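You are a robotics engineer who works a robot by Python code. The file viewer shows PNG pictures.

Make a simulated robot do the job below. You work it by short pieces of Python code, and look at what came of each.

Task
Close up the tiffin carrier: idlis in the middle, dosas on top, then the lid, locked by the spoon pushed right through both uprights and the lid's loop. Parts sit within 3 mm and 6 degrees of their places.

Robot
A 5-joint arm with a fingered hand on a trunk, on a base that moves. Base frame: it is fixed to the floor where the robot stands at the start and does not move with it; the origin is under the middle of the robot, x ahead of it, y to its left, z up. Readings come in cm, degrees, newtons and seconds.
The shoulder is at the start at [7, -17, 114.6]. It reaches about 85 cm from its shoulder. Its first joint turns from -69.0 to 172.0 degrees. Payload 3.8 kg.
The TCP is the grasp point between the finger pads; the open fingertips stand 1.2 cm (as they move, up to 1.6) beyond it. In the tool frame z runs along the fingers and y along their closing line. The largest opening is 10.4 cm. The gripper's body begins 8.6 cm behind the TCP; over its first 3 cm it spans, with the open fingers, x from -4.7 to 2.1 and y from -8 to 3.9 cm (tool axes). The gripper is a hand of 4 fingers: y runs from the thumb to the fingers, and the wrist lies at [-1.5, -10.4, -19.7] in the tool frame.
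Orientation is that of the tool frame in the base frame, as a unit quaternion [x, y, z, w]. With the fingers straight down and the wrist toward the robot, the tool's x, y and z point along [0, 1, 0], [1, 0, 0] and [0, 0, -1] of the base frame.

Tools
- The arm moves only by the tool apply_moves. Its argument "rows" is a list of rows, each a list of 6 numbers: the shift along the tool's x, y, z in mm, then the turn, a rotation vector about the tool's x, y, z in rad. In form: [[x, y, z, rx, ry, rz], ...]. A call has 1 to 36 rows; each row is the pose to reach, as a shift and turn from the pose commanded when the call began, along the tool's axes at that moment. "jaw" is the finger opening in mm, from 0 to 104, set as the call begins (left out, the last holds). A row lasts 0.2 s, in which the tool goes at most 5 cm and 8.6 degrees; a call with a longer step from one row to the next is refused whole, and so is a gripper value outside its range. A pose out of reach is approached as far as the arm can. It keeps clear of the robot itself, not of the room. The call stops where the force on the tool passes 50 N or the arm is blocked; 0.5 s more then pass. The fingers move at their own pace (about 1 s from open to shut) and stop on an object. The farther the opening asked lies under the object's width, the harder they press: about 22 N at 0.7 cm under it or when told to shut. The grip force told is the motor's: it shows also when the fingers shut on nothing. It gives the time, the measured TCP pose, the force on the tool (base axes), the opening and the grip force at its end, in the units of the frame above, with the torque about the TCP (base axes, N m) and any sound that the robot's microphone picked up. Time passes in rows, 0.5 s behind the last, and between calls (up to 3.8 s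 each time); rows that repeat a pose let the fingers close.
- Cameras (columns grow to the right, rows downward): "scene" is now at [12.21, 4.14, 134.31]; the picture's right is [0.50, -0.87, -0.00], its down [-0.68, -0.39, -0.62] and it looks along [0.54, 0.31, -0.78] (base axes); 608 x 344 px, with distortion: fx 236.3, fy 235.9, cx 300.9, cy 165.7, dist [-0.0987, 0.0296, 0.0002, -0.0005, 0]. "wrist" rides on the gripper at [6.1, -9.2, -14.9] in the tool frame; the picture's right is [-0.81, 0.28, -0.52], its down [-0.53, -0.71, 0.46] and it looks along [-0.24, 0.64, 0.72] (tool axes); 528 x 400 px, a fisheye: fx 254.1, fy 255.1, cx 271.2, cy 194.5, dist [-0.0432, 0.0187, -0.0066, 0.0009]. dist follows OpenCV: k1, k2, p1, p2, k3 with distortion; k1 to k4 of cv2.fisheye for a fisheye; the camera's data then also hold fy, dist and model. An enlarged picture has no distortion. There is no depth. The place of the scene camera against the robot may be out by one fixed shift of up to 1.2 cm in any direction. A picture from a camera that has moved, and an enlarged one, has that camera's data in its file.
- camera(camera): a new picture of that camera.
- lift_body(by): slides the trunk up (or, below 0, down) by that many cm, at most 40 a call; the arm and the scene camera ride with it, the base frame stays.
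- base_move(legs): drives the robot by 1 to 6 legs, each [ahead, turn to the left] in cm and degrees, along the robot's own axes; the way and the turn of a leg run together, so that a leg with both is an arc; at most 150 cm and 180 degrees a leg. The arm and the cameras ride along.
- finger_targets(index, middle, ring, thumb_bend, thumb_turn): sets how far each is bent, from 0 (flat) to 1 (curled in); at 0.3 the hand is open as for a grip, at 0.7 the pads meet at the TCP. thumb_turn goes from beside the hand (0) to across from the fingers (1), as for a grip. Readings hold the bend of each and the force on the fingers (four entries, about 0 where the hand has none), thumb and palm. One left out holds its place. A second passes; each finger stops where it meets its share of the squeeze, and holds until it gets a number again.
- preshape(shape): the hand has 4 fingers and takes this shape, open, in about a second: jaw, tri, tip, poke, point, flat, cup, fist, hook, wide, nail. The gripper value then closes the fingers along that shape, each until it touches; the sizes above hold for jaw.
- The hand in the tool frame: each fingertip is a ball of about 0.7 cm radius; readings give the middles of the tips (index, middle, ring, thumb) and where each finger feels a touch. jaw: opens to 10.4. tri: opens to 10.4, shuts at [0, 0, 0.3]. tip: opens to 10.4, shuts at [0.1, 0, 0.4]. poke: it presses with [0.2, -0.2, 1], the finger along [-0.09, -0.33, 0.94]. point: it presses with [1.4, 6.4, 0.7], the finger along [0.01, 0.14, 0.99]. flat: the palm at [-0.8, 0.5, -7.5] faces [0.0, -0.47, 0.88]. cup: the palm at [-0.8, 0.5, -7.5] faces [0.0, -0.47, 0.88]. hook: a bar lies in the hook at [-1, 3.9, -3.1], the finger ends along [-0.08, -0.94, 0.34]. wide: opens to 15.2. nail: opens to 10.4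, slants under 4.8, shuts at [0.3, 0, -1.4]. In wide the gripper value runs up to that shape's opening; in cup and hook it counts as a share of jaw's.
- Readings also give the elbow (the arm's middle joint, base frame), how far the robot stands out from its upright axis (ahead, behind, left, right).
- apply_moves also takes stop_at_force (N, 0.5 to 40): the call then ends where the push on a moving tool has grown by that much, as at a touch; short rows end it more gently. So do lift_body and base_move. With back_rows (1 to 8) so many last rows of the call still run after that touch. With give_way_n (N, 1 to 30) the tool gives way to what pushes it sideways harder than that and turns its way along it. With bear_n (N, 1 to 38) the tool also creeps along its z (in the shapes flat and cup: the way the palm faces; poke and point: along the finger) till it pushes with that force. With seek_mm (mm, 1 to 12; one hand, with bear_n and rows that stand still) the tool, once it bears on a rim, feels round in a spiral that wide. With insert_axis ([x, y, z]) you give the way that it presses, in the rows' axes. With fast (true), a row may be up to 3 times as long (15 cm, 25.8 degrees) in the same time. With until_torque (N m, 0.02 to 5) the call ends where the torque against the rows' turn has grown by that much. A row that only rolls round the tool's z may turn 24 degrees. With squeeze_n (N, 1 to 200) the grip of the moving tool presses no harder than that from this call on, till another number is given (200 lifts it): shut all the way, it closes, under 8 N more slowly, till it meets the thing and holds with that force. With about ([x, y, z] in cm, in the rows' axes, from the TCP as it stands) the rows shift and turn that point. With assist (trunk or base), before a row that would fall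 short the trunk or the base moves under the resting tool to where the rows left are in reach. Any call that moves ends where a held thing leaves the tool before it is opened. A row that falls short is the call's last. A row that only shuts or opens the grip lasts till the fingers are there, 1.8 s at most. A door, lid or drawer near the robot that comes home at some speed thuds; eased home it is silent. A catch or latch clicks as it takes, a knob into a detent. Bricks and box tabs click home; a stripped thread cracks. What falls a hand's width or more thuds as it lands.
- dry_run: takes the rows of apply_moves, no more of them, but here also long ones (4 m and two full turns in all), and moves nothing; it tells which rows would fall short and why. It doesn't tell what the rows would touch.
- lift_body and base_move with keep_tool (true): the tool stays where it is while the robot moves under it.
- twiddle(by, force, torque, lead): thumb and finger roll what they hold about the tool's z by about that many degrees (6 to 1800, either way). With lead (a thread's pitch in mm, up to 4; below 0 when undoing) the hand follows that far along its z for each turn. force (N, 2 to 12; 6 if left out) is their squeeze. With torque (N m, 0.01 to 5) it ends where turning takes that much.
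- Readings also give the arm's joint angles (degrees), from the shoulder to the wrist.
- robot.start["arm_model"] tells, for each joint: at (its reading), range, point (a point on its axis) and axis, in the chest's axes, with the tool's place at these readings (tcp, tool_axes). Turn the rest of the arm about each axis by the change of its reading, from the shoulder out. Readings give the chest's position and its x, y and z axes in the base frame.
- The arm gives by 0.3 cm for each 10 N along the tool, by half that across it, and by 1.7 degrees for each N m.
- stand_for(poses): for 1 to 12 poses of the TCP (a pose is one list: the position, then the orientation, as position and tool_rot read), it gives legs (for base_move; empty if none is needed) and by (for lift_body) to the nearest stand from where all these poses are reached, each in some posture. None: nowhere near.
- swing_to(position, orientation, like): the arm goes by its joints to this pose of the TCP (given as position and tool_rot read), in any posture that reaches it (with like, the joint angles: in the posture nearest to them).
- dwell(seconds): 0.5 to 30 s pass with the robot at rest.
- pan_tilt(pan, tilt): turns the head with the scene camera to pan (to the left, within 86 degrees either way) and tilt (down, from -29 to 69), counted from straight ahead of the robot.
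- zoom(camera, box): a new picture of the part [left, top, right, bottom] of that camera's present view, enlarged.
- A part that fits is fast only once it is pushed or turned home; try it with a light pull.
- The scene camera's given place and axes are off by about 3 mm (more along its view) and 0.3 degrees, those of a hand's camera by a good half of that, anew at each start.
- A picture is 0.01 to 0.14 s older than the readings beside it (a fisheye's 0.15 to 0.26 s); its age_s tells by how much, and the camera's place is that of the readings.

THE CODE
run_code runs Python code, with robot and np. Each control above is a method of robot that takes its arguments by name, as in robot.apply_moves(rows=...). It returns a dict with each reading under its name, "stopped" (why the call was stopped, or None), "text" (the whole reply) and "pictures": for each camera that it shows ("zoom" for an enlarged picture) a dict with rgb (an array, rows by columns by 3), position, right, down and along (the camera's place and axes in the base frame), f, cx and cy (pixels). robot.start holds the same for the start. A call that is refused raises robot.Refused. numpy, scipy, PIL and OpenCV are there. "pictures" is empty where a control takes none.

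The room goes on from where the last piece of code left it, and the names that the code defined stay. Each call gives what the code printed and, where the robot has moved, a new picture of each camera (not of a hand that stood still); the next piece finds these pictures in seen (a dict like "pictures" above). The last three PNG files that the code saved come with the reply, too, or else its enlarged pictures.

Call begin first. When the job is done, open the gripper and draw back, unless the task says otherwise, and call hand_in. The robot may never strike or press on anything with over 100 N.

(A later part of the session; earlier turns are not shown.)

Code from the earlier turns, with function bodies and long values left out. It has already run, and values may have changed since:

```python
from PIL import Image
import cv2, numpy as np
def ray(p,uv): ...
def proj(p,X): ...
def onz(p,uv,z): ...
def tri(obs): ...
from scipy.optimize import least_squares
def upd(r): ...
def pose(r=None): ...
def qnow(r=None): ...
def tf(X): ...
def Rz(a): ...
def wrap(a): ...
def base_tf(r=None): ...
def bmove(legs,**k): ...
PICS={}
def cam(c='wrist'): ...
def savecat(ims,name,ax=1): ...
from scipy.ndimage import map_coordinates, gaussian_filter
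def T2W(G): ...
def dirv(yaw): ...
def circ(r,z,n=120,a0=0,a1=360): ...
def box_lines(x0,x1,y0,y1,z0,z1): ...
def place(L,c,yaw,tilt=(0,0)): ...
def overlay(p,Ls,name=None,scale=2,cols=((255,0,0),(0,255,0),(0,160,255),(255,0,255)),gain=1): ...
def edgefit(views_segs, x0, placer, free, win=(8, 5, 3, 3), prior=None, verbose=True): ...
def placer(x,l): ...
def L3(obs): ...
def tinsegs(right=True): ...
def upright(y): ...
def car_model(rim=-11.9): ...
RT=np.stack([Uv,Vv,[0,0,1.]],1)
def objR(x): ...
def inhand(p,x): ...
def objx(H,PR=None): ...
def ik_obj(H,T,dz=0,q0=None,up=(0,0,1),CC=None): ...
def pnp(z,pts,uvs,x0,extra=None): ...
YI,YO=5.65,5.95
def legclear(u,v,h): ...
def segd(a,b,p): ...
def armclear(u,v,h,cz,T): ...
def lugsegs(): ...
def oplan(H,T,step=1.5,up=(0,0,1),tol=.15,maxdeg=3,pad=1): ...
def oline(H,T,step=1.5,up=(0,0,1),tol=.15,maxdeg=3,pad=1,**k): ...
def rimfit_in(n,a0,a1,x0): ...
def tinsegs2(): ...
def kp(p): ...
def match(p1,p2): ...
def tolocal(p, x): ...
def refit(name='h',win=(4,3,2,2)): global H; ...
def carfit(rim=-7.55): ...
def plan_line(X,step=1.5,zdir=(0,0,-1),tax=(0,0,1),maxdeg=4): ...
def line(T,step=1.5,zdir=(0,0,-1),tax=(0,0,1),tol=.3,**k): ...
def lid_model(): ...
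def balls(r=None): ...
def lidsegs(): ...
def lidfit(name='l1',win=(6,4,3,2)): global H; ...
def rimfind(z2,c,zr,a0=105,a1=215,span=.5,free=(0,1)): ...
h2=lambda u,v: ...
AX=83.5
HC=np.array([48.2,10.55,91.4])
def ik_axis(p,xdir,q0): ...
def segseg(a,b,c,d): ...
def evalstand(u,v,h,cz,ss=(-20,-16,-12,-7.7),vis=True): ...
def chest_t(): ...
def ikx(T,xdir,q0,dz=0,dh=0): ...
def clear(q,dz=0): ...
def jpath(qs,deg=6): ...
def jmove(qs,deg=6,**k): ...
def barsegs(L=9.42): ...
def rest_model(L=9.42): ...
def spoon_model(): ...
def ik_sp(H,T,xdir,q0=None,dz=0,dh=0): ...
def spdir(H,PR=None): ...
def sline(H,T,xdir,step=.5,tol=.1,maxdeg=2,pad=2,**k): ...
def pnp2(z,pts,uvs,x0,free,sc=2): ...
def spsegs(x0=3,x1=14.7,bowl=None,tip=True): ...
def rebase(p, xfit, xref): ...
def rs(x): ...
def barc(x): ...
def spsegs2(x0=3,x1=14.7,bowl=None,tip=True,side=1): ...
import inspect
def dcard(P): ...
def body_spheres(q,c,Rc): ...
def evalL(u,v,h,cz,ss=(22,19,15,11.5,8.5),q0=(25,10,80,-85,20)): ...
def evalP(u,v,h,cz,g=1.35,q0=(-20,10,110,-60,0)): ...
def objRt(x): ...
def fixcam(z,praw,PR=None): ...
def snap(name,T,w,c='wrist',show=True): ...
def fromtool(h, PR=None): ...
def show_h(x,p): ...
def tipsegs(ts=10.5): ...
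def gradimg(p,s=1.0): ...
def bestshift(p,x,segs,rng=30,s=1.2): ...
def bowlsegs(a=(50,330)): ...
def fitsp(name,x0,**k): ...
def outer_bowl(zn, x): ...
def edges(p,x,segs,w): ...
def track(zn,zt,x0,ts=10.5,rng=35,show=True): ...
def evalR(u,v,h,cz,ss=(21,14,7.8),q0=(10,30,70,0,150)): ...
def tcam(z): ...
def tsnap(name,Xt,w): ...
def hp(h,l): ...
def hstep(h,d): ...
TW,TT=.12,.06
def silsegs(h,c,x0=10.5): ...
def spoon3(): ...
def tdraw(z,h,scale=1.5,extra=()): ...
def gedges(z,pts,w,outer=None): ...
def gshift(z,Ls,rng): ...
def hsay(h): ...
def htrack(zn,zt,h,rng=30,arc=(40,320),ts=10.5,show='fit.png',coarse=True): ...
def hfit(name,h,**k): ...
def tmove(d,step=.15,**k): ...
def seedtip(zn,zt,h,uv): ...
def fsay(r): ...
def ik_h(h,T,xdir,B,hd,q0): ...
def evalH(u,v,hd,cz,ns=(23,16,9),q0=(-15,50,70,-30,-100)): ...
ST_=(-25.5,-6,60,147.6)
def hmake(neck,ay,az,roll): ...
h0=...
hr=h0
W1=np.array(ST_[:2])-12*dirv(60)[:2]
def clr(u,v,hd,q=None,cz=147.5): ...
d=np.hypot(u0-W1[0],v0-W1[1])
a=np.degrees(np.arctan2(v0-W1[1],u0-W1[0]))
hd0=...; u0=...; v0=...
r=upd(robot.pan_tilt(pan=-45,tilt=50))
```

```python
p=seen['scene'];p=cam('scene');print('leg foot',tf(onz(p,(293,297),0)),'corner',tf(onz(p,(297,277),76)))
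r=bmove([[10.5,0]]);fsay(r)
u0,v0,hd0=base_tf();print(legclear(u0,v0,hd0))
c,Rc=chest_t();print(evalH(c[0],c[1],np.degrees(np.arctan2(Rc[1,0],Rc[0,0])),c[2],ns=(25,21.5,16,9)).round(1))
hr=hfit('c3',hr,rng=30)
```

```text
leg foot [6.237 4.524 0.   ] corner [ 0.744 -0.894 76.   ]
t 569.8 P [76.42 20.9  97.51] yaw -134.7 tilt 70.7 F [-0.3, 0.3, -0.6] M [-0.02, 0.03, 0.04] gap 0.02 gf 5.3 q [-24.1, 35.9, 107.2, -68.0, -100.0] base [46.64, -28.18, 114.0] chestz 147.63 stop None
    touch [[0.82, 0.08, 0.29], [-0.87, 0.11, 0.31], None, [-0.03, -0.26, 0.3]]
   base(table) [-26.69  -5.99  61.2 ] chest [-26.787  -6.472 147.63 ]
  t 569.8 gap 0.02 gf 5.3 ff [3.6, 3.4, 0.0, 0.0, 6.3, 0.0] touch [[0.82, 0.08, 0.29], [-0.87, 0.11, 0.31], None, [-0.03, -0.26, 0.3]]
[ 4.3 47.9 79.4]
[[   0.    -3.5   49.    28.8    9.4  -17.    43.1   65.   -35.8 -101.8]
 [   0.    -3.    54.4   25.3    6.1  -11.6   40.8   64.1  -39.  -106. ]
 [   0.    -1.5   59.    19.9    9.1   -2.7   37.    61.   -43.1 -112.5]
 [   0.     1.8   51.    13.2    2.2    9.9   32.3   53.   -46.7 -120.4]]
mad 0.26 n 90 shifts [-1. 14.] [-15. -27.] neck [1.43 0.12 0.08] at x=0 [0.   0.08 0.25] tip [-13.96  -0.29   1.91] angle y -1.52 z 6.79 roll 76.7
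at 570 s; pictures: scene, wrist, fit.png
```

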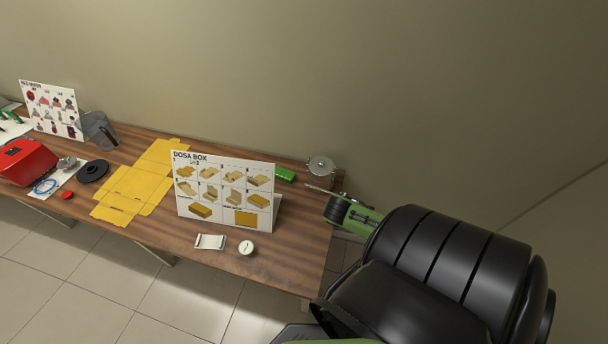

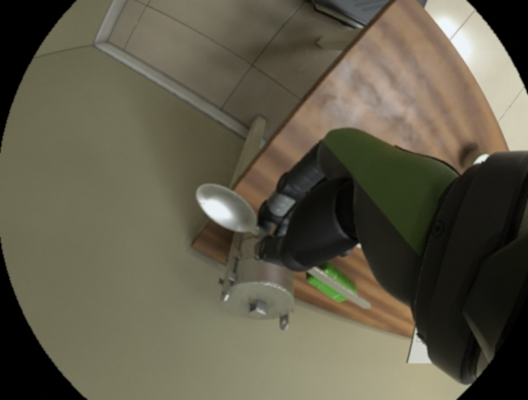

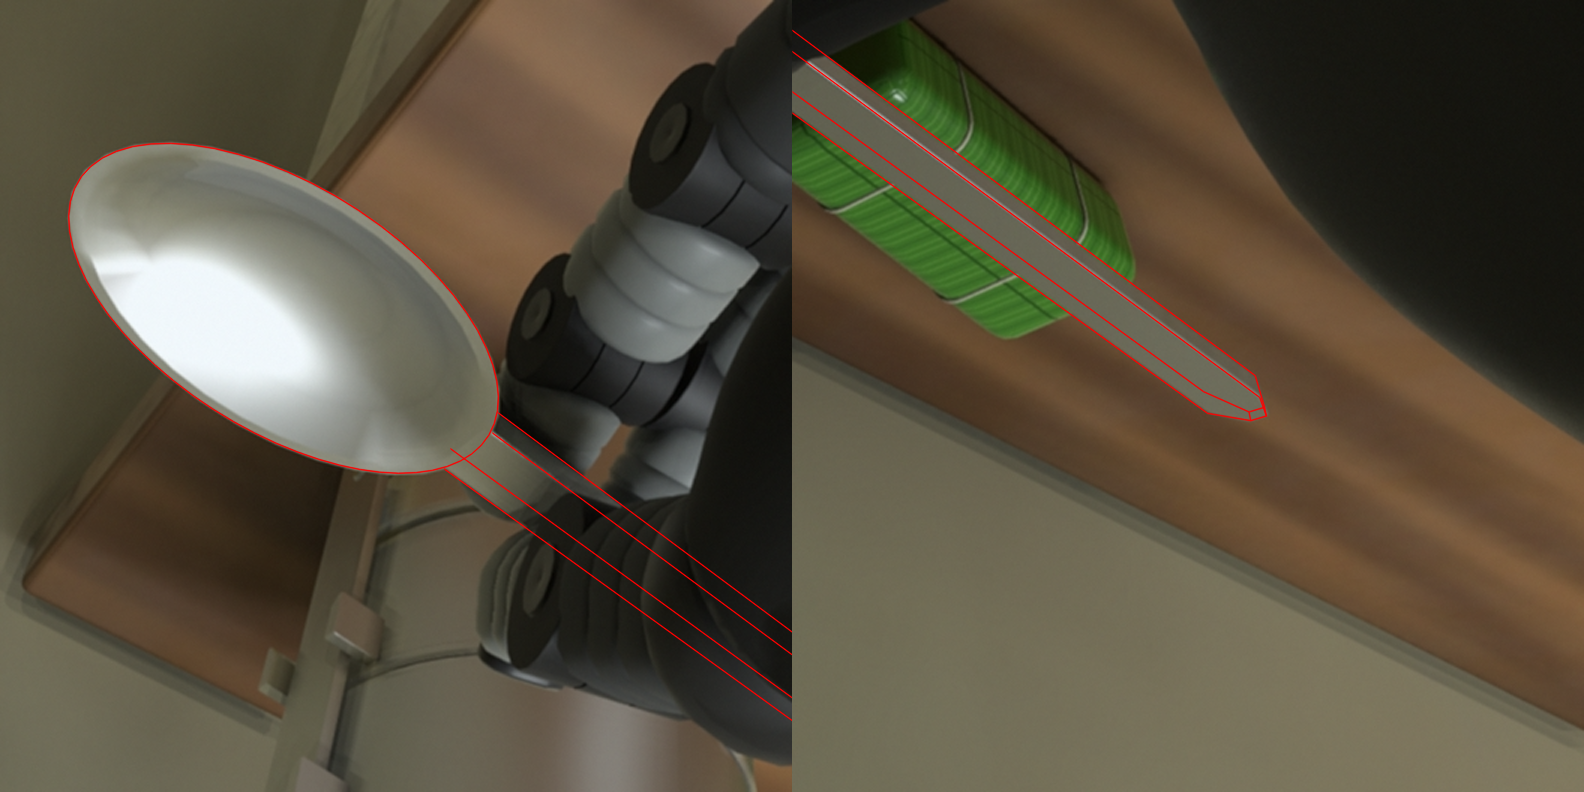

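```python
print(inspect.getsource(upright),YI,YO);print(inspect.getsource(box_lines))
XC=np.array([48.2,10.55,92.8,-6.5,0,0])
zc=snap('e1',(48.2,10.55,91),100,show=False)
zs=snap('e1s',(48.2,10.55,91),60,c='scene',show=False)
Lm=lambda x:[place(car_model(-2.75),x[:3],x[3],x[4:6]),place(lid_model(),x[:3]-np.array([0,0,2.75]),x[3]+2.3,x[4:6])]
overlay(zc,Lm(XC),'e1.png',gain=1.5);overlay(zs,Lm(XC),'e1s.png',gain=1.3)
```

```text
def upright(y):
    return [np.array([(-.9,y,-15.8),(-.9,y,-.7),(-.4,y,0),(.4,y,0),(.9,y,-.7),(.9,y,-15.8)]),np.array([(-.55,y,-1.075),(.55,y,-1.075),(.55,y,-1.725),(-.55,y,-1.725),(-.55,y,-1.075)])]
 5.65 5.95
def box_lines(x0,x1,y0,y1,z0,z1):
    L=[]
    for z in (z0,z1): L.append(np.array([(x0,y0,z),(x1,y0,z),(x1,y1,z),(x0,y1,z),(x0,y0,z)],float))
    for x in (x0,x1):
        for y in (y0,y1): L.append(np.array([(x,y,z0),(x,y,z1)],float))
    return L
at 570 s; pictures: e1.png, e1s.png
```

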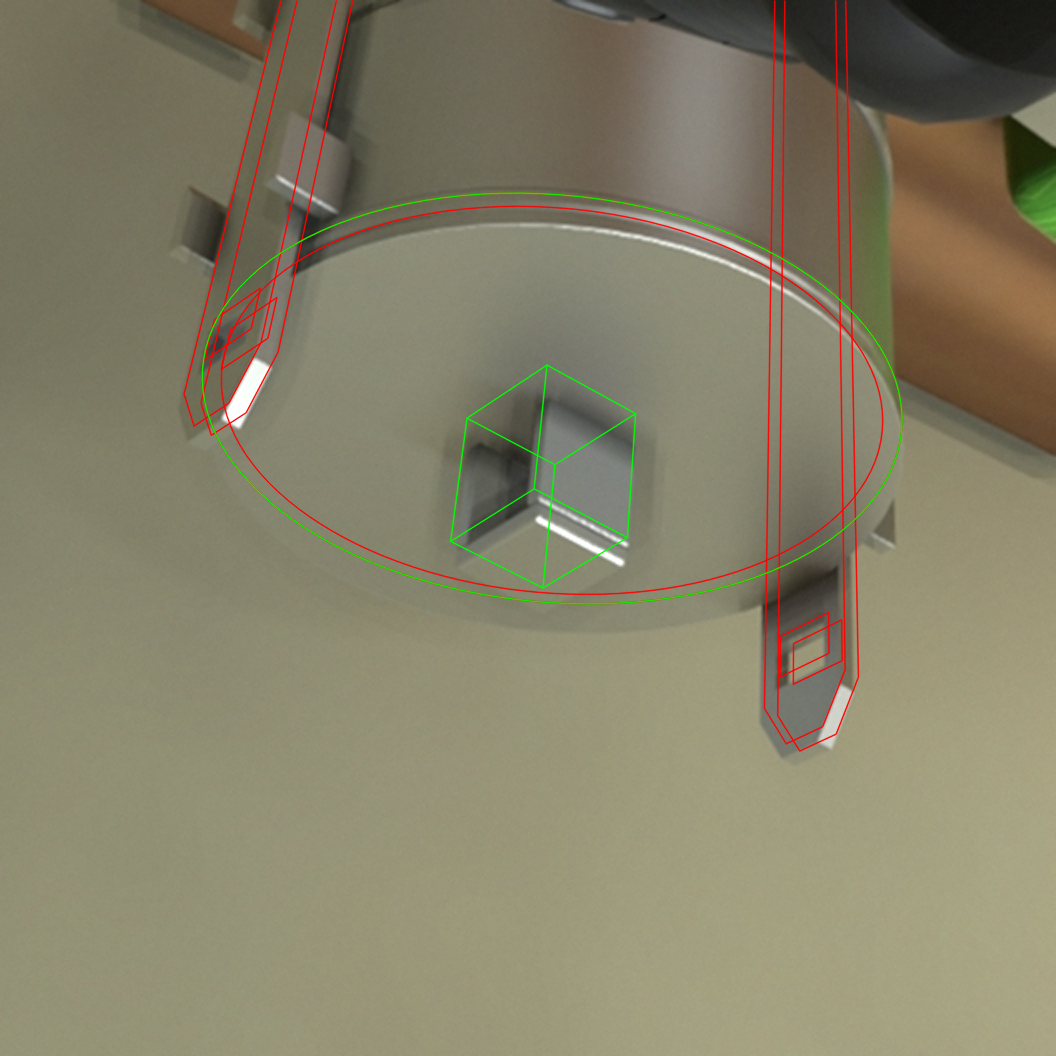

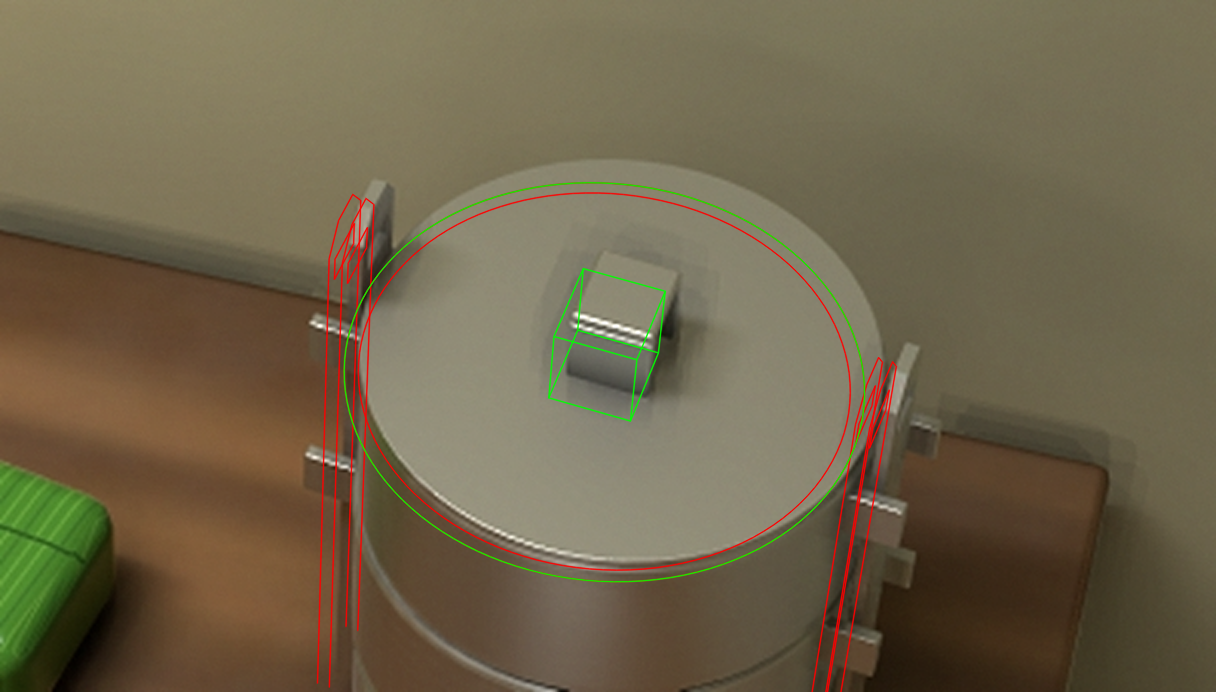

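```python
def big(z,g=1.6,rot=True,s=1.5):
    im=cv2.resize(np.clip(z['rgb'].astype(float)*g,0,255).astype(np.uint8),None,fx=s,fy=s,interpolation=cv2.INTER_CUBIC);return im
zA=snap('e1A',HC-5.8*dirv(AX)+[0,0,-.3],30,show=False);zB=snap('e1B',HC+5.8*dirv(AX)+[0,0,-.3],30,show=False);zL=snap('e1L',HC,30,show=False)
savecat([big(zA,s=1),big(zL,s=1),big(zB,s=1)],'ups.png')
Image.fromarray(big(zc,s=2)).save('e1raw.png')
```

```text
at 570 s; pictures: ups.png, e1raw.png
```

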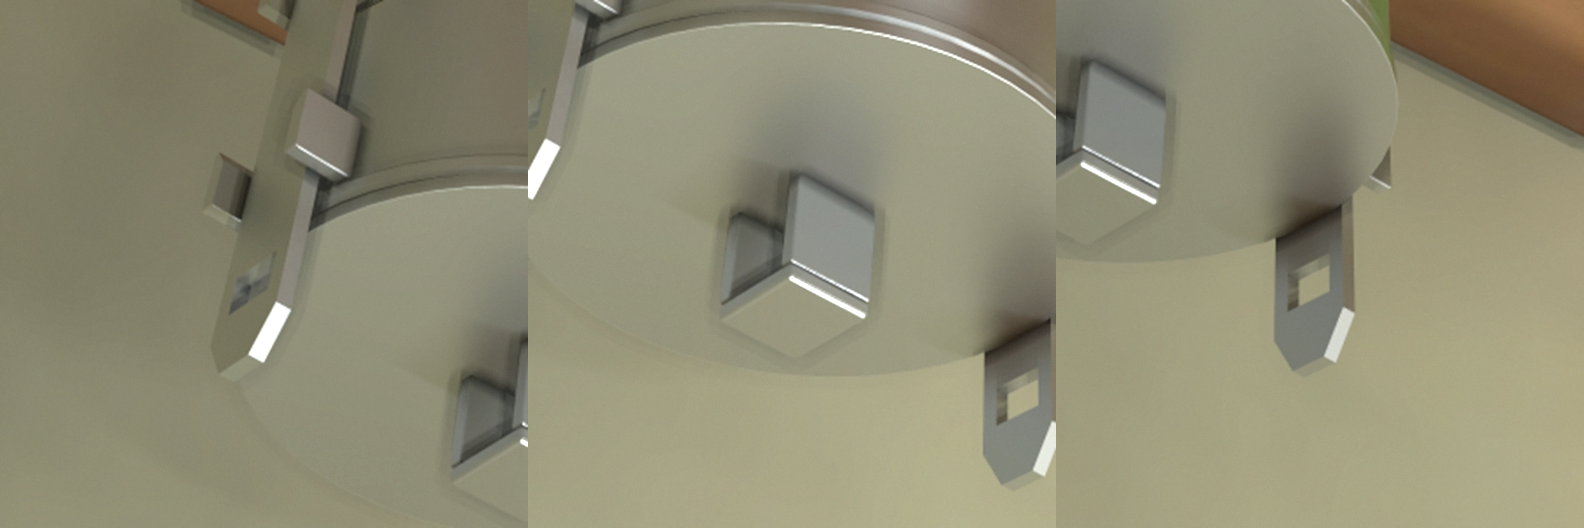

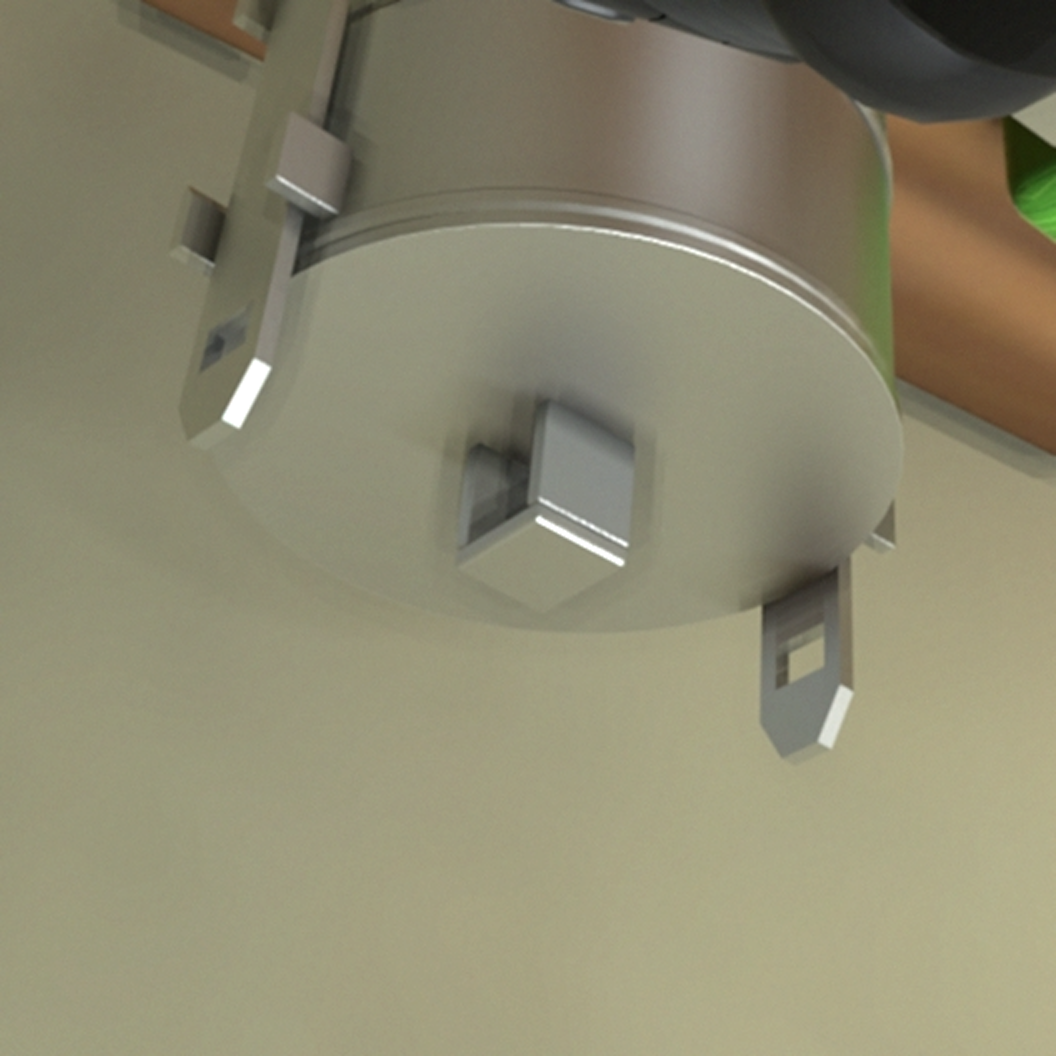

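```python
def upts(par):
    w,wt,c,sw,s0,s1=par
    return np.array([(-w,-YO,-c),(-w,-YI,-c),(-wt,-YI,0),(-wt,-YO,0),(wt,-YO,0),(w,-YO,-c),
      (-sw,-YO,-s1),(-sw,-YO,-s0),(sw,-YO,-s0),(sw,-YO,-s1),
      (-w,YI,-c),(-w,YO,-c),(-wt,YO,0),(-wt,YI,0),(wt,YI,0),(w,YI,-c),
      (-sw,YI,-s1),(-sw,YI,-s0),(sw,YI,-s0),(sw,YI,-s1)])
uv=np.array([(254,357),(272,367),(238,429),(222,419),(187,440),(179,408),(250,303),(245,339),(200,372),(207,336),
 (837,684),(854,692),(832,749),(817,741),(782,756),(760,721),(824,622),(824,667),(776,690),(776,645)],float);uv=(uv-.5)/2
def res(y):
    x=np.r_[y[:4],0,0];return (proj(zc,T2W(placer(x,upts(y[4:]))))-uv).ravel()
s=least_squares(res,np.r_[XC[:4],.9,.4,.7,.55,1.075,1.725]);print(s.x.round(3),np.abs(s.fun).mean());XC1=np.r_[s.x[:4],0,0];UP=s.x[4:]
luv=(np.array([(552,400),(634,446),(479,444),(537,521),(624,567),(458,565),(543,611)],float)-.5)/2
def lpts(y):
    w,l,z0,z1,yaw=y;return np.array([(-w,-l,z0),(-w,l,z0),(w-.3,-l,z0),(-w,-l,z1),(-w,l,z1),(w,-l,z1),(w,l,z1)])@Rz(yaw).T
s2=least_squares(lambda y:(proj(zc,T2W(placer(XC1,lpts(y))))-luv).ravel(),[1,.9,-2.5,-.7,0]);print(s2.x.round(2),s2.fun.round(1))
xl=edgefit([(zc,[circ(5.5,0,40,120,240),circ(5.5,0,20,20,70)])],np.r_[XC1[:2],XC1[2]-2.4,XC1[3],0,0],placer,[0,1,2],win=(5,3,3));print(xl[:3]-XC1[:3])
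```

```text
[48.337 10.569 92.958 -6.453  0.883  0.387  0.704  0.542  1.104  1.741] 0.5397022554206977
[ 0.97  0.84 -2.44 -0.57 -0.17] [-3.6 -0.  -4.5  0.4 -1.9 -1.3 -2.2 -1.5 -3.6 -1.  -5.4  0.6 -6.1  0.1]
fit [48.19  10.573 90.532 -6.453  0.     0.   ] mad 0.17 n 60
[-0.147  0.004 -2.426]
at 570 s; pictures: none, as the robot has not moved
```

```python
XC=XC1.copy();AXD=dirv(XC[3]+90);HC=XC[:3]-[0,0,1.42]
def tipH(h): return (h[0]+15.5*h[1][:,0],h[1])
def spw(h,PR=None):
    P,R=PR or pose();n=tf(P+R@h[0]);Ro=RT.T@R@h[1];d=Ro[:,0]
    return n,d,np.degrees(np.arctan2(Ro[2,1],Ro[2,2]))
def rel(h,x=None,PR=None,say=True):
    # spoon in the carrier's frame: s along the slots' axis (0 = outer face of the right upright), lat (+ = toward the wall), up
    x=XC if x is None else x
    n,d,roll=spw(h,PR);Rc=objRt(x);M=np.c_[Rc[:,1],Rc[:,0],Rc[:,2]]
    o=x[:3]+Rc@[0,-YO,-1.42];a=(n-o)@M;dd=d@M;t=a+15.5*dd
    at=lambda s:(a+dd*(s-a[0])/dd[0])[1:]
    if say: print('   tip(s,lat,up)',t.round(2),'neck',a.round(2),'| line at slot1',at(0).round(2),'loop',at(5.05).round(2),'slot2',at(11.6).round(2),'| yaw %.2f pitch %.2f roll %.1f'%(np.degrees(np.arcsin(dd[1])),np.degrees(np.arcsin(dd[2])),roll))
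    return t,a,dd
def cpt(s,lat=0,up=0,x=None):
    x=XC if x is None else x
    return x[:3]+objRt(x)@[lat,s-YO,up-1.42]
r=sline(tipH(hr),cpt(-3.5,0,6),AXD,step=1.5);fsay(r);rel(hr)
if 'touch' in r and not r['stopped']:
    r=sline(tipH(hr),cpt(-3,0,0),AXD,step=.8);fsay(r)
hr=hfit('f1',hr,rng=35);rel(hr)
```

```text
t 573.3 T [ 45.426 -12.774  97.59 ] yaw -176.0 tilt 81.2 F [-0.5, 0.2, -0.8] M [0.03, 0.01, 0.0] gap 0.02 gf 6.2 q [-28.8, 52.7, 80.8, -41.1, -88.2] cz 147.53 elb [ 11. -28. 128.] stop None
    mean force [0.24, 0.09, 0.01]
    touch [[0.8, 0.12, 0.22], [-0.9, 0.13, 0.3], None, [-0.06, -0.15, 0.34]]
   obj [47.188  1.206 97.462 83.759 -4.583  0.046]
  t 573.3 gap 0.02 gf 6.2 ff [3.3, 3.3, 0.1, 0.0, 6.3, 0.1] touch [[0.8, 0.12, 0.22], [-0.9, 0.13, 0.3], None, [-0.06, -0.15, 0.34]]
   tip(s,lat,up) [-3.48 -0.09  5.92] neck [-18.98  -0.03   5.94] | line at slot1 [-0.1   5.92] loop [-0.12  5.92] slot2 [-0.15  5.91] | yaw -0.21 pitch -0.05 roll -4.6
t 575.3 T [ 45.59  -12.098  91.68 ] yaw -179.4 tilt 78.8 F [0.1, -0.7, -0.6] M [0.03, 0.02, -0.02] gap 0.02 gf 6.3 q [-17.9, 43.6, 65.7, -33.3, -99.6] cz 147.53 elb [ 10. -24. 123.] stop None
    mean force [-0.25, 0.04, -0.63]
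    touch [[0.81, 0.14, 0.33], [-0.9, 0.06, 0.32], None, [-0.12, -0.18, 0.31]]
   obj [47.44   1.872 91.584 83.373 -2.153 -0.121]
  t 575.3 gap 0.02 gf 6.3 ff [3.4, 3.4, 0.0, 0.1, 6.2, 0.1] touch [[0.81, 0.14, 0.33], [-0.9, 0.06, 0.32], None, [-0.12, -0.18, 0.31]]
mad 1.02 n 72 shifts [12.  3.] [ 26. -22.] neck [ 1.42  0.09 -0.23] at x=0 [ 0.    0.1  -0.09] tip [-14.     0.16   1.33] angle y 0.26 z 5.80 roll 79.2
   tip(s,lat,up) [-2.83 -0.57 -0.29] neck [-18.32  -0.26   0.1 ] | line at slot1 [-0.63 -0.36] loop [-0.73 -0.48] slot2 [-0.86 -0.65] | yaw -1.15 pitch -1.43 roll 0.3
at 575 s; pictures: scene, wrist, fit.png
```

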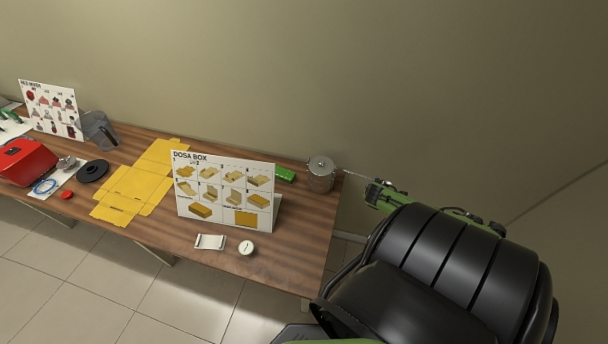

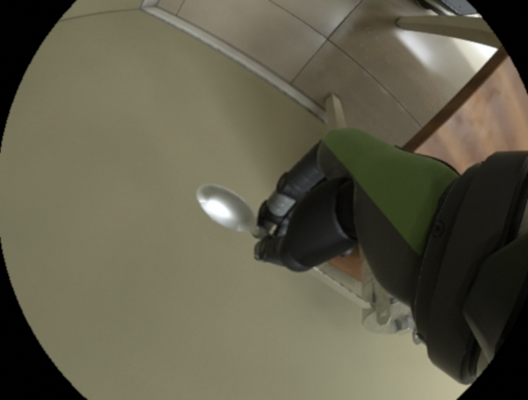

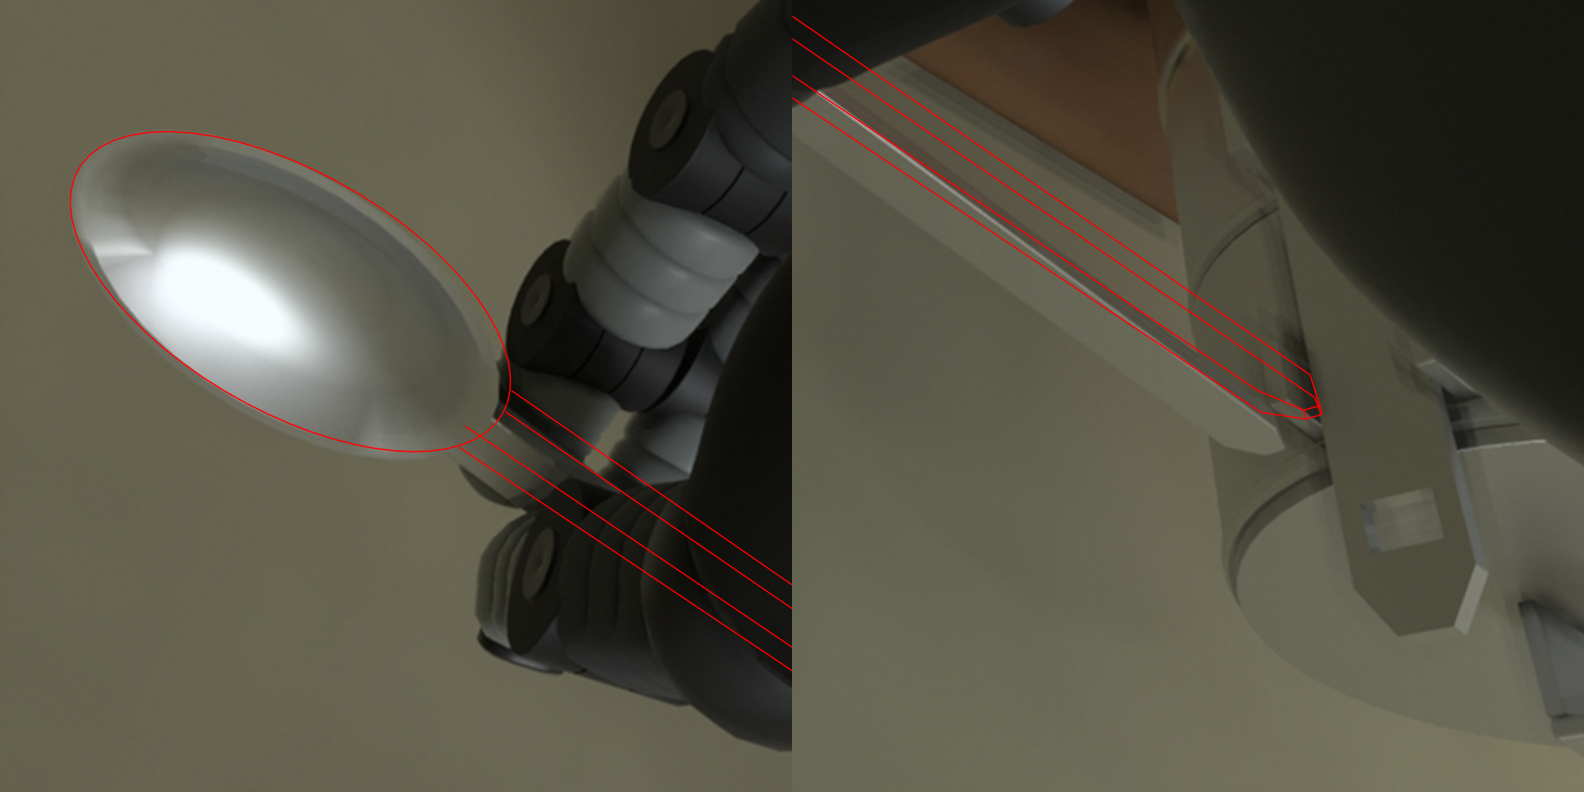

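```python
def enh(z,s=2,lo=1,hi=99.3,crop=None):
    im=z['rgb'].astype(float);im=gaussian_filter(im,(.5,.5,0));g=im.mean(2)
    m=g if crop is None else g[crop]
    a,b=np.percentile(m,[lo,hi]);im=np.clip((im-a)/(b-a),0,1)**.9*255
    return cv2.resize(im.astype(np.uint8),None,fx=s,fy=s,interpolation=cv2.INTER_CUBIC)
def crop_pic(z,X,half):
    u,v=np.round(proj(z,T2W(X))).astype(int);H,W=z['rgb'].shape[:2]
    l=int(np.clip(u-half,0,W-2*half));t=int(np.clip(v-half,0,H-2*half));q=dict(z);q['rgb']=z['rgb'][t:t+2*half,l:l+2*half].copy();q['cx']=z['cx']-l;q['cy']=z['cy']-t;return q
def look(name,s=0,ww=30,ws=30,hw=130,hs=130):
    zw=snap(name+'w',cpt(s),ww,show=False);zs=snap(name+'s',cpt(s),ws,c='scene',show=False)
    zw=crop_pic(zw,cpt(s),hw);zs=crop_pic(zs,cpt(s),hs);PICS[name+'w']=zw;PICS[name+'s']=zs
    savecat([enh(zw,780/(2*hw),lo=8),enh(zs,780/(2*hs),lo=2)],'look.png');print('f',zw['f'],zs['f']);return zw,zs
zw,zs=look('f1',-1,hw=195,hs=130)
```

```text
f 1969.7 3316.2
at 575 s; pictures: look.png
```

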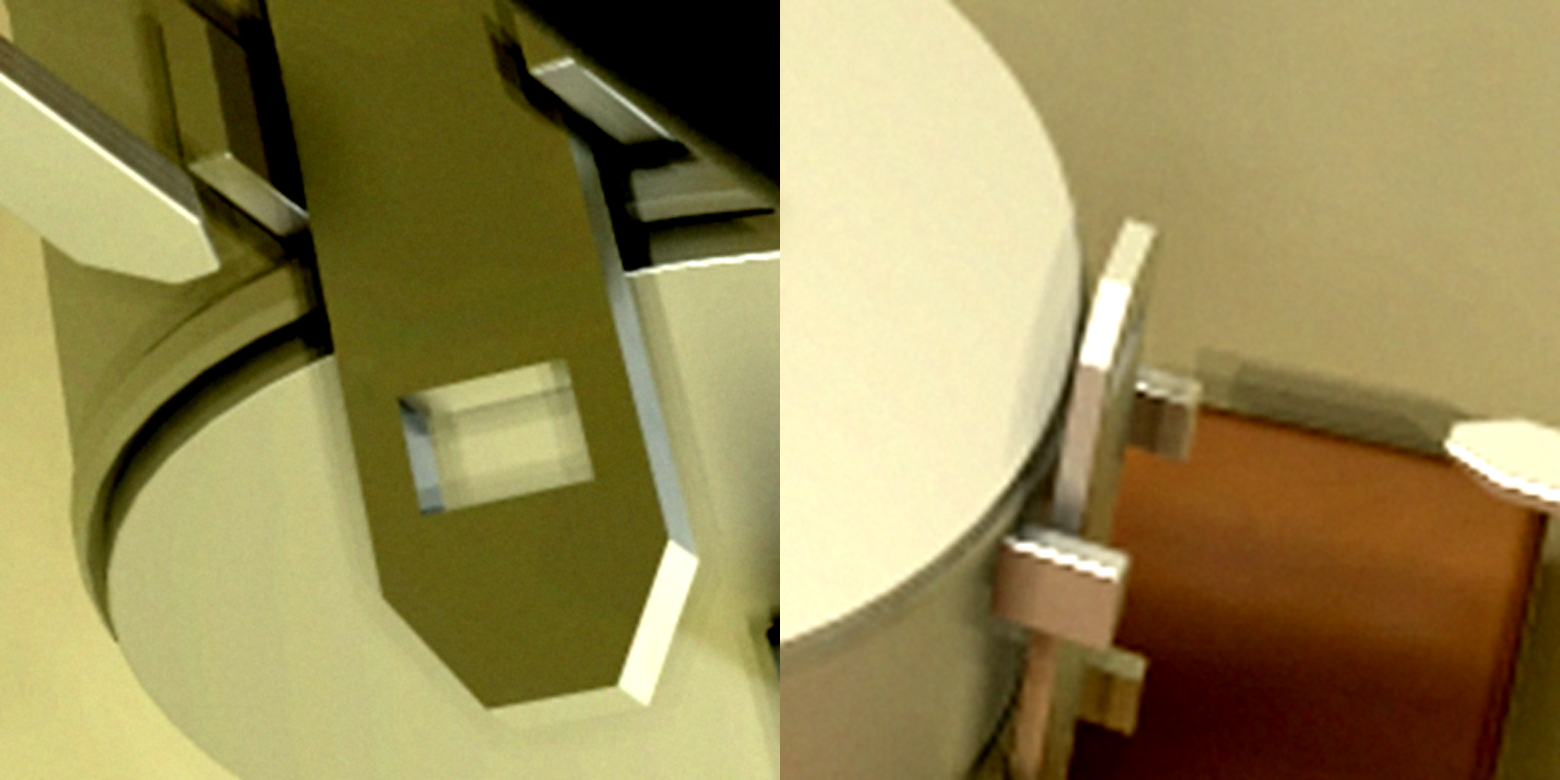

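```python
w_,wt_,c_,sw_,s0_,s1_=UP
def corners(y0,y1):
    # y0: the face toward the spoon, y1: the face beyond; n = robot side, f = wall side
    return dict(ln=(-w_,y0,-c_),lnb=(-w_,y1,-c_),tnb=(-wt_,y1,0),tn=(-wt_,y0,0),tf=(wt_,y0,0),tfb=(wt_,y1,0),lf=(w_,y0,-c_),
                bn=(-sw_,y0,-s1_),un=(-sw_,y0,-s0_),uf=(sw_,y0,-s0_),bf=(sw_,y0,-s1_))
CA,CB=corners(-YO,-YI),corners(YI,YO)
def shift_of(z,pts,sc,off,C):
    P=np.array([C[k] for k in pts]);uv=(np.array(list(pts.values()),float)-[off,0]-(sc-1)/2)/sc
    d=uv-np.atleast_2d(proj(z,T2W(placer(XC,P))));print('  shift',d.mean(0).round(1),'scatter',d.std(0).round(1));return d.mean(0)
def toC(T): Rc=objRt(XC);return (np.array(T)-cpt(0))@np.c_[Rc[:,1],Rc[:,0],Rc[:,2]]
def meas(zw,wp,wtip,zs,sp,stip,C=None,scw=2,scs=3,neck=(1.45,.12,.08),Cs=None):
    global hr
    C=C or CA
    a=shift_of(zw,wp,scw,0,C);b=shift_of(zs,sp,scs,780,Cs or C)
    uw=(np.array(wtip,float)-(scw-1)/2)/scw;us=(np.array(stip,float)-[780,0]-(scs-1)/2)/scs
    X,res=tri([(zw,uw-a),(zs,us-b)]);t=toC(tf(X))-[0,0,TT];print('tip (s,lat,up)',t.round(2),res)
    # the same point in the tool frame, along the wrist ray
    P,R=zw['tool'];d=np.linalg.norm(X-zw['position']);Xt=R.T@(zw['position']+d*ray(zw,uw)-[0,0,TT]-P)
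    n=np.array(neck,float);L=np.linalg.norm(Xt-n);u=(Xt-n)/L
    hr=hmake(Xt-15.5*u,np.degrees(np.arcsin(u[1])),np.degrees(np.arcsin(u[2])),76);print(' length %.2f'%L,end='');hsay(hr)
    t2,a2,dd=rel(hr,PR=(P,R));return t,t2
t,t2=meas(zw,dict(ln=(669,539),lnb=(698,557),tnb=(647,707),tn=(619,686),tf=(487,709),lf=(383,595),bn=(566,360),un=(594,479),uf=(421,515),bf=(399,400)),(199,274),
          zs,dict(ln=(1108,368),lnb=(1083,362),tnb=(1104,279),tn=(1131,284),tf=(1155,226),tfb=(1129,219)),(1451,436))
```

```text
shift [  3.  -12.4] scatter [0.6 1.1]
  shift [18.4 -3.3] scatter [0.6 0.8]
tip (s,lat,up) [-3.29 -0.17  0.4 ] [array([ 1.7, -2. ]), array([ 0.2, -0.9])]
 length 15.01 neck [1.94 0.14 0.03] at x=0 [0.   0.06 0.22] tip [-13.48  -0.48   1.5 ] angle y -2.29 z 5.43 roll 75.9
   tip(s,lat,up) [-3.31 -0.22  0.31] neck [-18.81   0.05   0.  ] | line at slot1 [-0.28  0.38] loop [-0.37  0.48] slot2 [-0.49  0.61] | yaw -1.02 pitch 1.14 roll -2.8
at 575 s; pictures: none, as the robot has not moved
```

```python
PIV=np.array([0,.10,.22]);LT=14.03
def h_from_ray(zw,uw,roll=76):
    c=tcam(zw);d=ray(c,uw);up=zw['tool'][1].T@[0,0,1.];o=c['position']-TT*up-PIV
    b=o@d;k=-b+np.sqrt(b*b-(o@o-LT**2));u=(o+k*d)/LT
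    return hmake(PIV-(15.5-LT)*u,np.degrees(np.arcsin(u[1])),np.degrees(np.arcsin(u[2])),roll)
def meas(zw,wp,wtip,zs,sp,stip,C=None,scw=2,scs=3,Cs=None):
    global hr,XC
    C=C or CA;uw=(np.array(wtip,float)-(scw-1)/2)/scw;us=(np.array(stip,float)-[780,0]-(scs-1)/2)/scs
    hr=h_from_ray(zw,uw);hsay(hr)
    for it in range(2):
        a=shift_of(zw,wp,scw,0,C);b=shift_of(zs,sp,scs,780,Cs or C)
        X,res=tri([(zw,uw-a),(zs,us-b)]);t=toC(tf(X))-[0,0,TT]
        n,d,_=spw(hr,zw['tool']);XC=XC.copy();XC[:3]+=n+15.5*d-cpt(*t)
    print('tip (s,lat,up)',t.round(2),res,'XC',XC.round(2));rel(hr,PR=zw['tool']);return t
t=meas(zw,dict(ln=(669,539),lnb=(698,557),tnb=(647,707),tn=(619,686),tf=(487,709),lf=(383,595),bn=(566,360),un=(594,479),uf=(421,515),bf=(399,400)),(199,274),
          zs,dict(ln=(1108,368),lnb=(1083,362),tnb=(1104,279),tn=(1131,284),tf=(1155,226),tfb=(1129,219)),(1451,436))
r=sline(tipH(hr),cpt(-.9,0,0),AXD,step=.4,stop_at_force=2);fsay(r);rel(hr)
zw,zs=look('f2',-.3,hw=195,hs=130)
```

```text
neck [1.46 0.14 0.05] at x=0 [0.   0.1  0.22] tip [-13.93  -0.28   1.87] angle y -1.54 z 6.77 roll 76.0
  shift [  3.  -12.4] scatter [0.6 1.1]
  shift [18.4 -3.3] scatter [0.6 0.8]
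  shift [5.8 0.9] scatter [1.6 1.9]
  shift [32.4 -1.3] scatter [0.6 0.9]
tip (s,lat,up) [-3.3  -0.14  0.37] [array([ 1.9, -2.3]), array([ 0.3, -1. ])] XC [48.58 11.02 92.63 -6.45  0.    0.  ]
   tip(s,lat,up) [-3.3  -0.14  0.37] neck [-18.8   -0.18   0.33] | line at slot1 [-0.13  0.37] loop [-0.12  0.39] slot2 [-0.1  0.4] | yaw 0.15 pitch 0.15 roll -2.8
t 577.3 T [46.086 -9.939 91.23 ] yaw -179.3 tilt 78.6 F [-0.3, 0.7, -0.2] M [-0.04, -0.01, -0.06] gap 0.02 gf 6.0 q [-13.3, 41.6, 63.3, -34.2, -103.3] cz 147.53 elb [ 10. -22. 122.] stop None
    mean force [-0.03, -0.02, 0.04]
    touch [[0.82, 0.1, 0.29], [-0.86, 0.06, 0.33], None, [-0.07, -0.2, 0.38]]
   obj [47.834  4.007 91.123 83.647 -2.538 -0.143]
  t 577.3 gap 0.02 gf 6.0 ff [3.5, 3.3, 0.0, 0.0, 6.3, 0.0] touch [[0.82, 0.1, 0.29], [-0.86, 0.06, 0.33], None, [-0.07, -0.2, 0.38]]
   tip(s,lat,up) [-1.1   0.05 -0.09] neck [-16.6    0.07  -0.12] | line at slot1 [ 0.05 -0.08] loop [ 0.04 -0.07] slot2 [ 0.02 -0.05] | yaw -0.10 pitch 0.14 roll -2.5
f 1969.7 3316.2
at 577 s; pictures: scene, wrist, look.png
```

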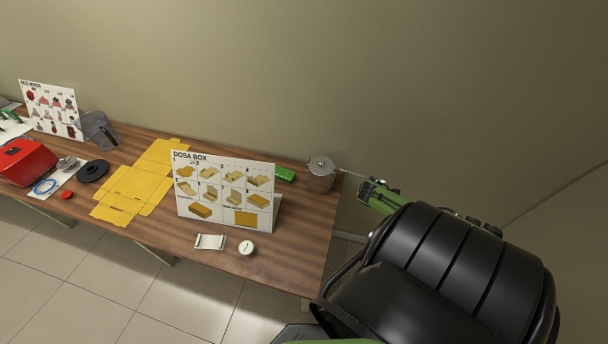

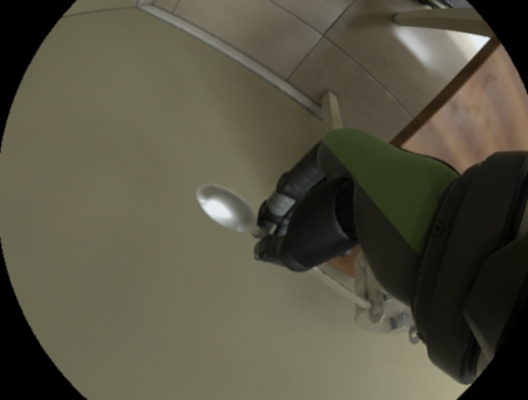

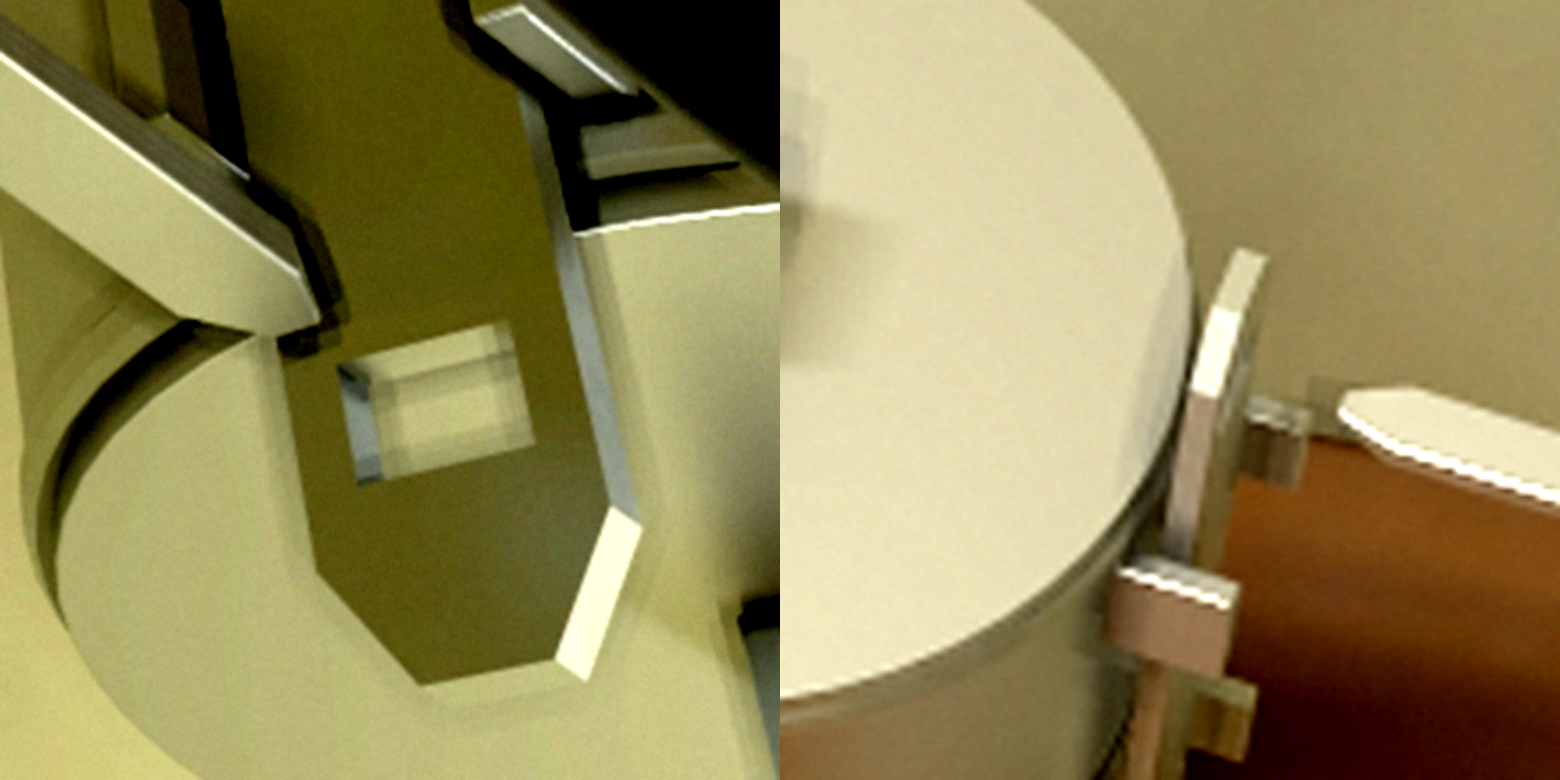

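```python
t=meas(zw,dict(ln=(611,505),lnb=(643,524),tnb=(587,683),tn=(553,659),tf=(421,686),lf=(315,570),bn=(507,320),un=(536,443),uf=(358,486),bf=(336,366)),(298,327),
          zs,dict(ln=(1219,398),lnb=(1194,392),tnb=(1215,308),tn=(1243,313),tf=(1267,255),tfb=(1240,248)),(1343,402))
r=sline(tipH(hr),cpt(-.3,0,0),AXD,step=.2,stop_at_force=2);fsay(r);rel(hr)
zw,zs=look('f3',0,hw=195,hs=130)
```

```text
neck [1.46 0.14 0.05] at x=0 [0.   0.1  0.22] tip [-13.93  -0.27   1.88] angle y -1.52 z 6.81 roll 76.0
  shift [ 7.1 -3.3] scatter [1.9 2.2]
  shift [32.8 -0.8] scatter [0.5 1. ]
  shift [ 0.  -1.4] scatter [1.4 1.9]
  shift [31.3 -4. ] scatter [0.5 1. ]
tip (s,lat,up) [-1.02  0.18 -0.12] [array([ 0.7, -0.8]), array([ 0.4, -0.4])] XC [48.45 10.95 92.66 -6.45  0.    0.  ]
   tip(s,lat,up) [-1.02  0.18 -0.12] neck [-16.52   0.2   -0.15] | line at slot1 [ 0.18 -0.12] loop [ 0.17 -0.11] slot2 [ 0.17 -0.09] | yaw -0.06 pitch 0.12 roll -2.5
t 578.7 T [45.888 -9.198 91.42 ] yaw -177.6 tilt 78.2 F [-0.3, 0.5, -0.1] M [0.01, -0.01, 0.01] gap 0.02 gf 6.3 q [-12.7, 41.2, 64.3, -36.0, -104.1] cz 147.53 elb [ 10. -21. 122.] stop None
    mean force [0.08, 0.0, -0.13]
    touch [[0.78, 0.06, 0.29], [-0.85, 0.13, 0.33], None, [-0.09, -0.18, 0.28]]
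   obj [47.66   4.744 91.208 83.551 -2.273  0.282]
  t 578.7 gap 0.02 gf 6.3 ff [3.4, 3.3, 0.0, 0.0, 6.3, 0.0] touch [[0.78, 0.06, 0.29], [-0.85, 0.13, 0.33], None, [-0.09, -0.18, 0.28]]
   tip(s,lat,up) [-0.31 -0.09 -0.03] neck [-15.81  -0.09   0.05] | line at slot1 [-0.09 -0.03] loop [-0.08 -0.06] slot2 [-0.08 -0.09] | yaw 0.00 pitch -0.28 roll -2.3
f 1969.7 3316.2
at 579 s; pictures: scene, wrist, look.png
```

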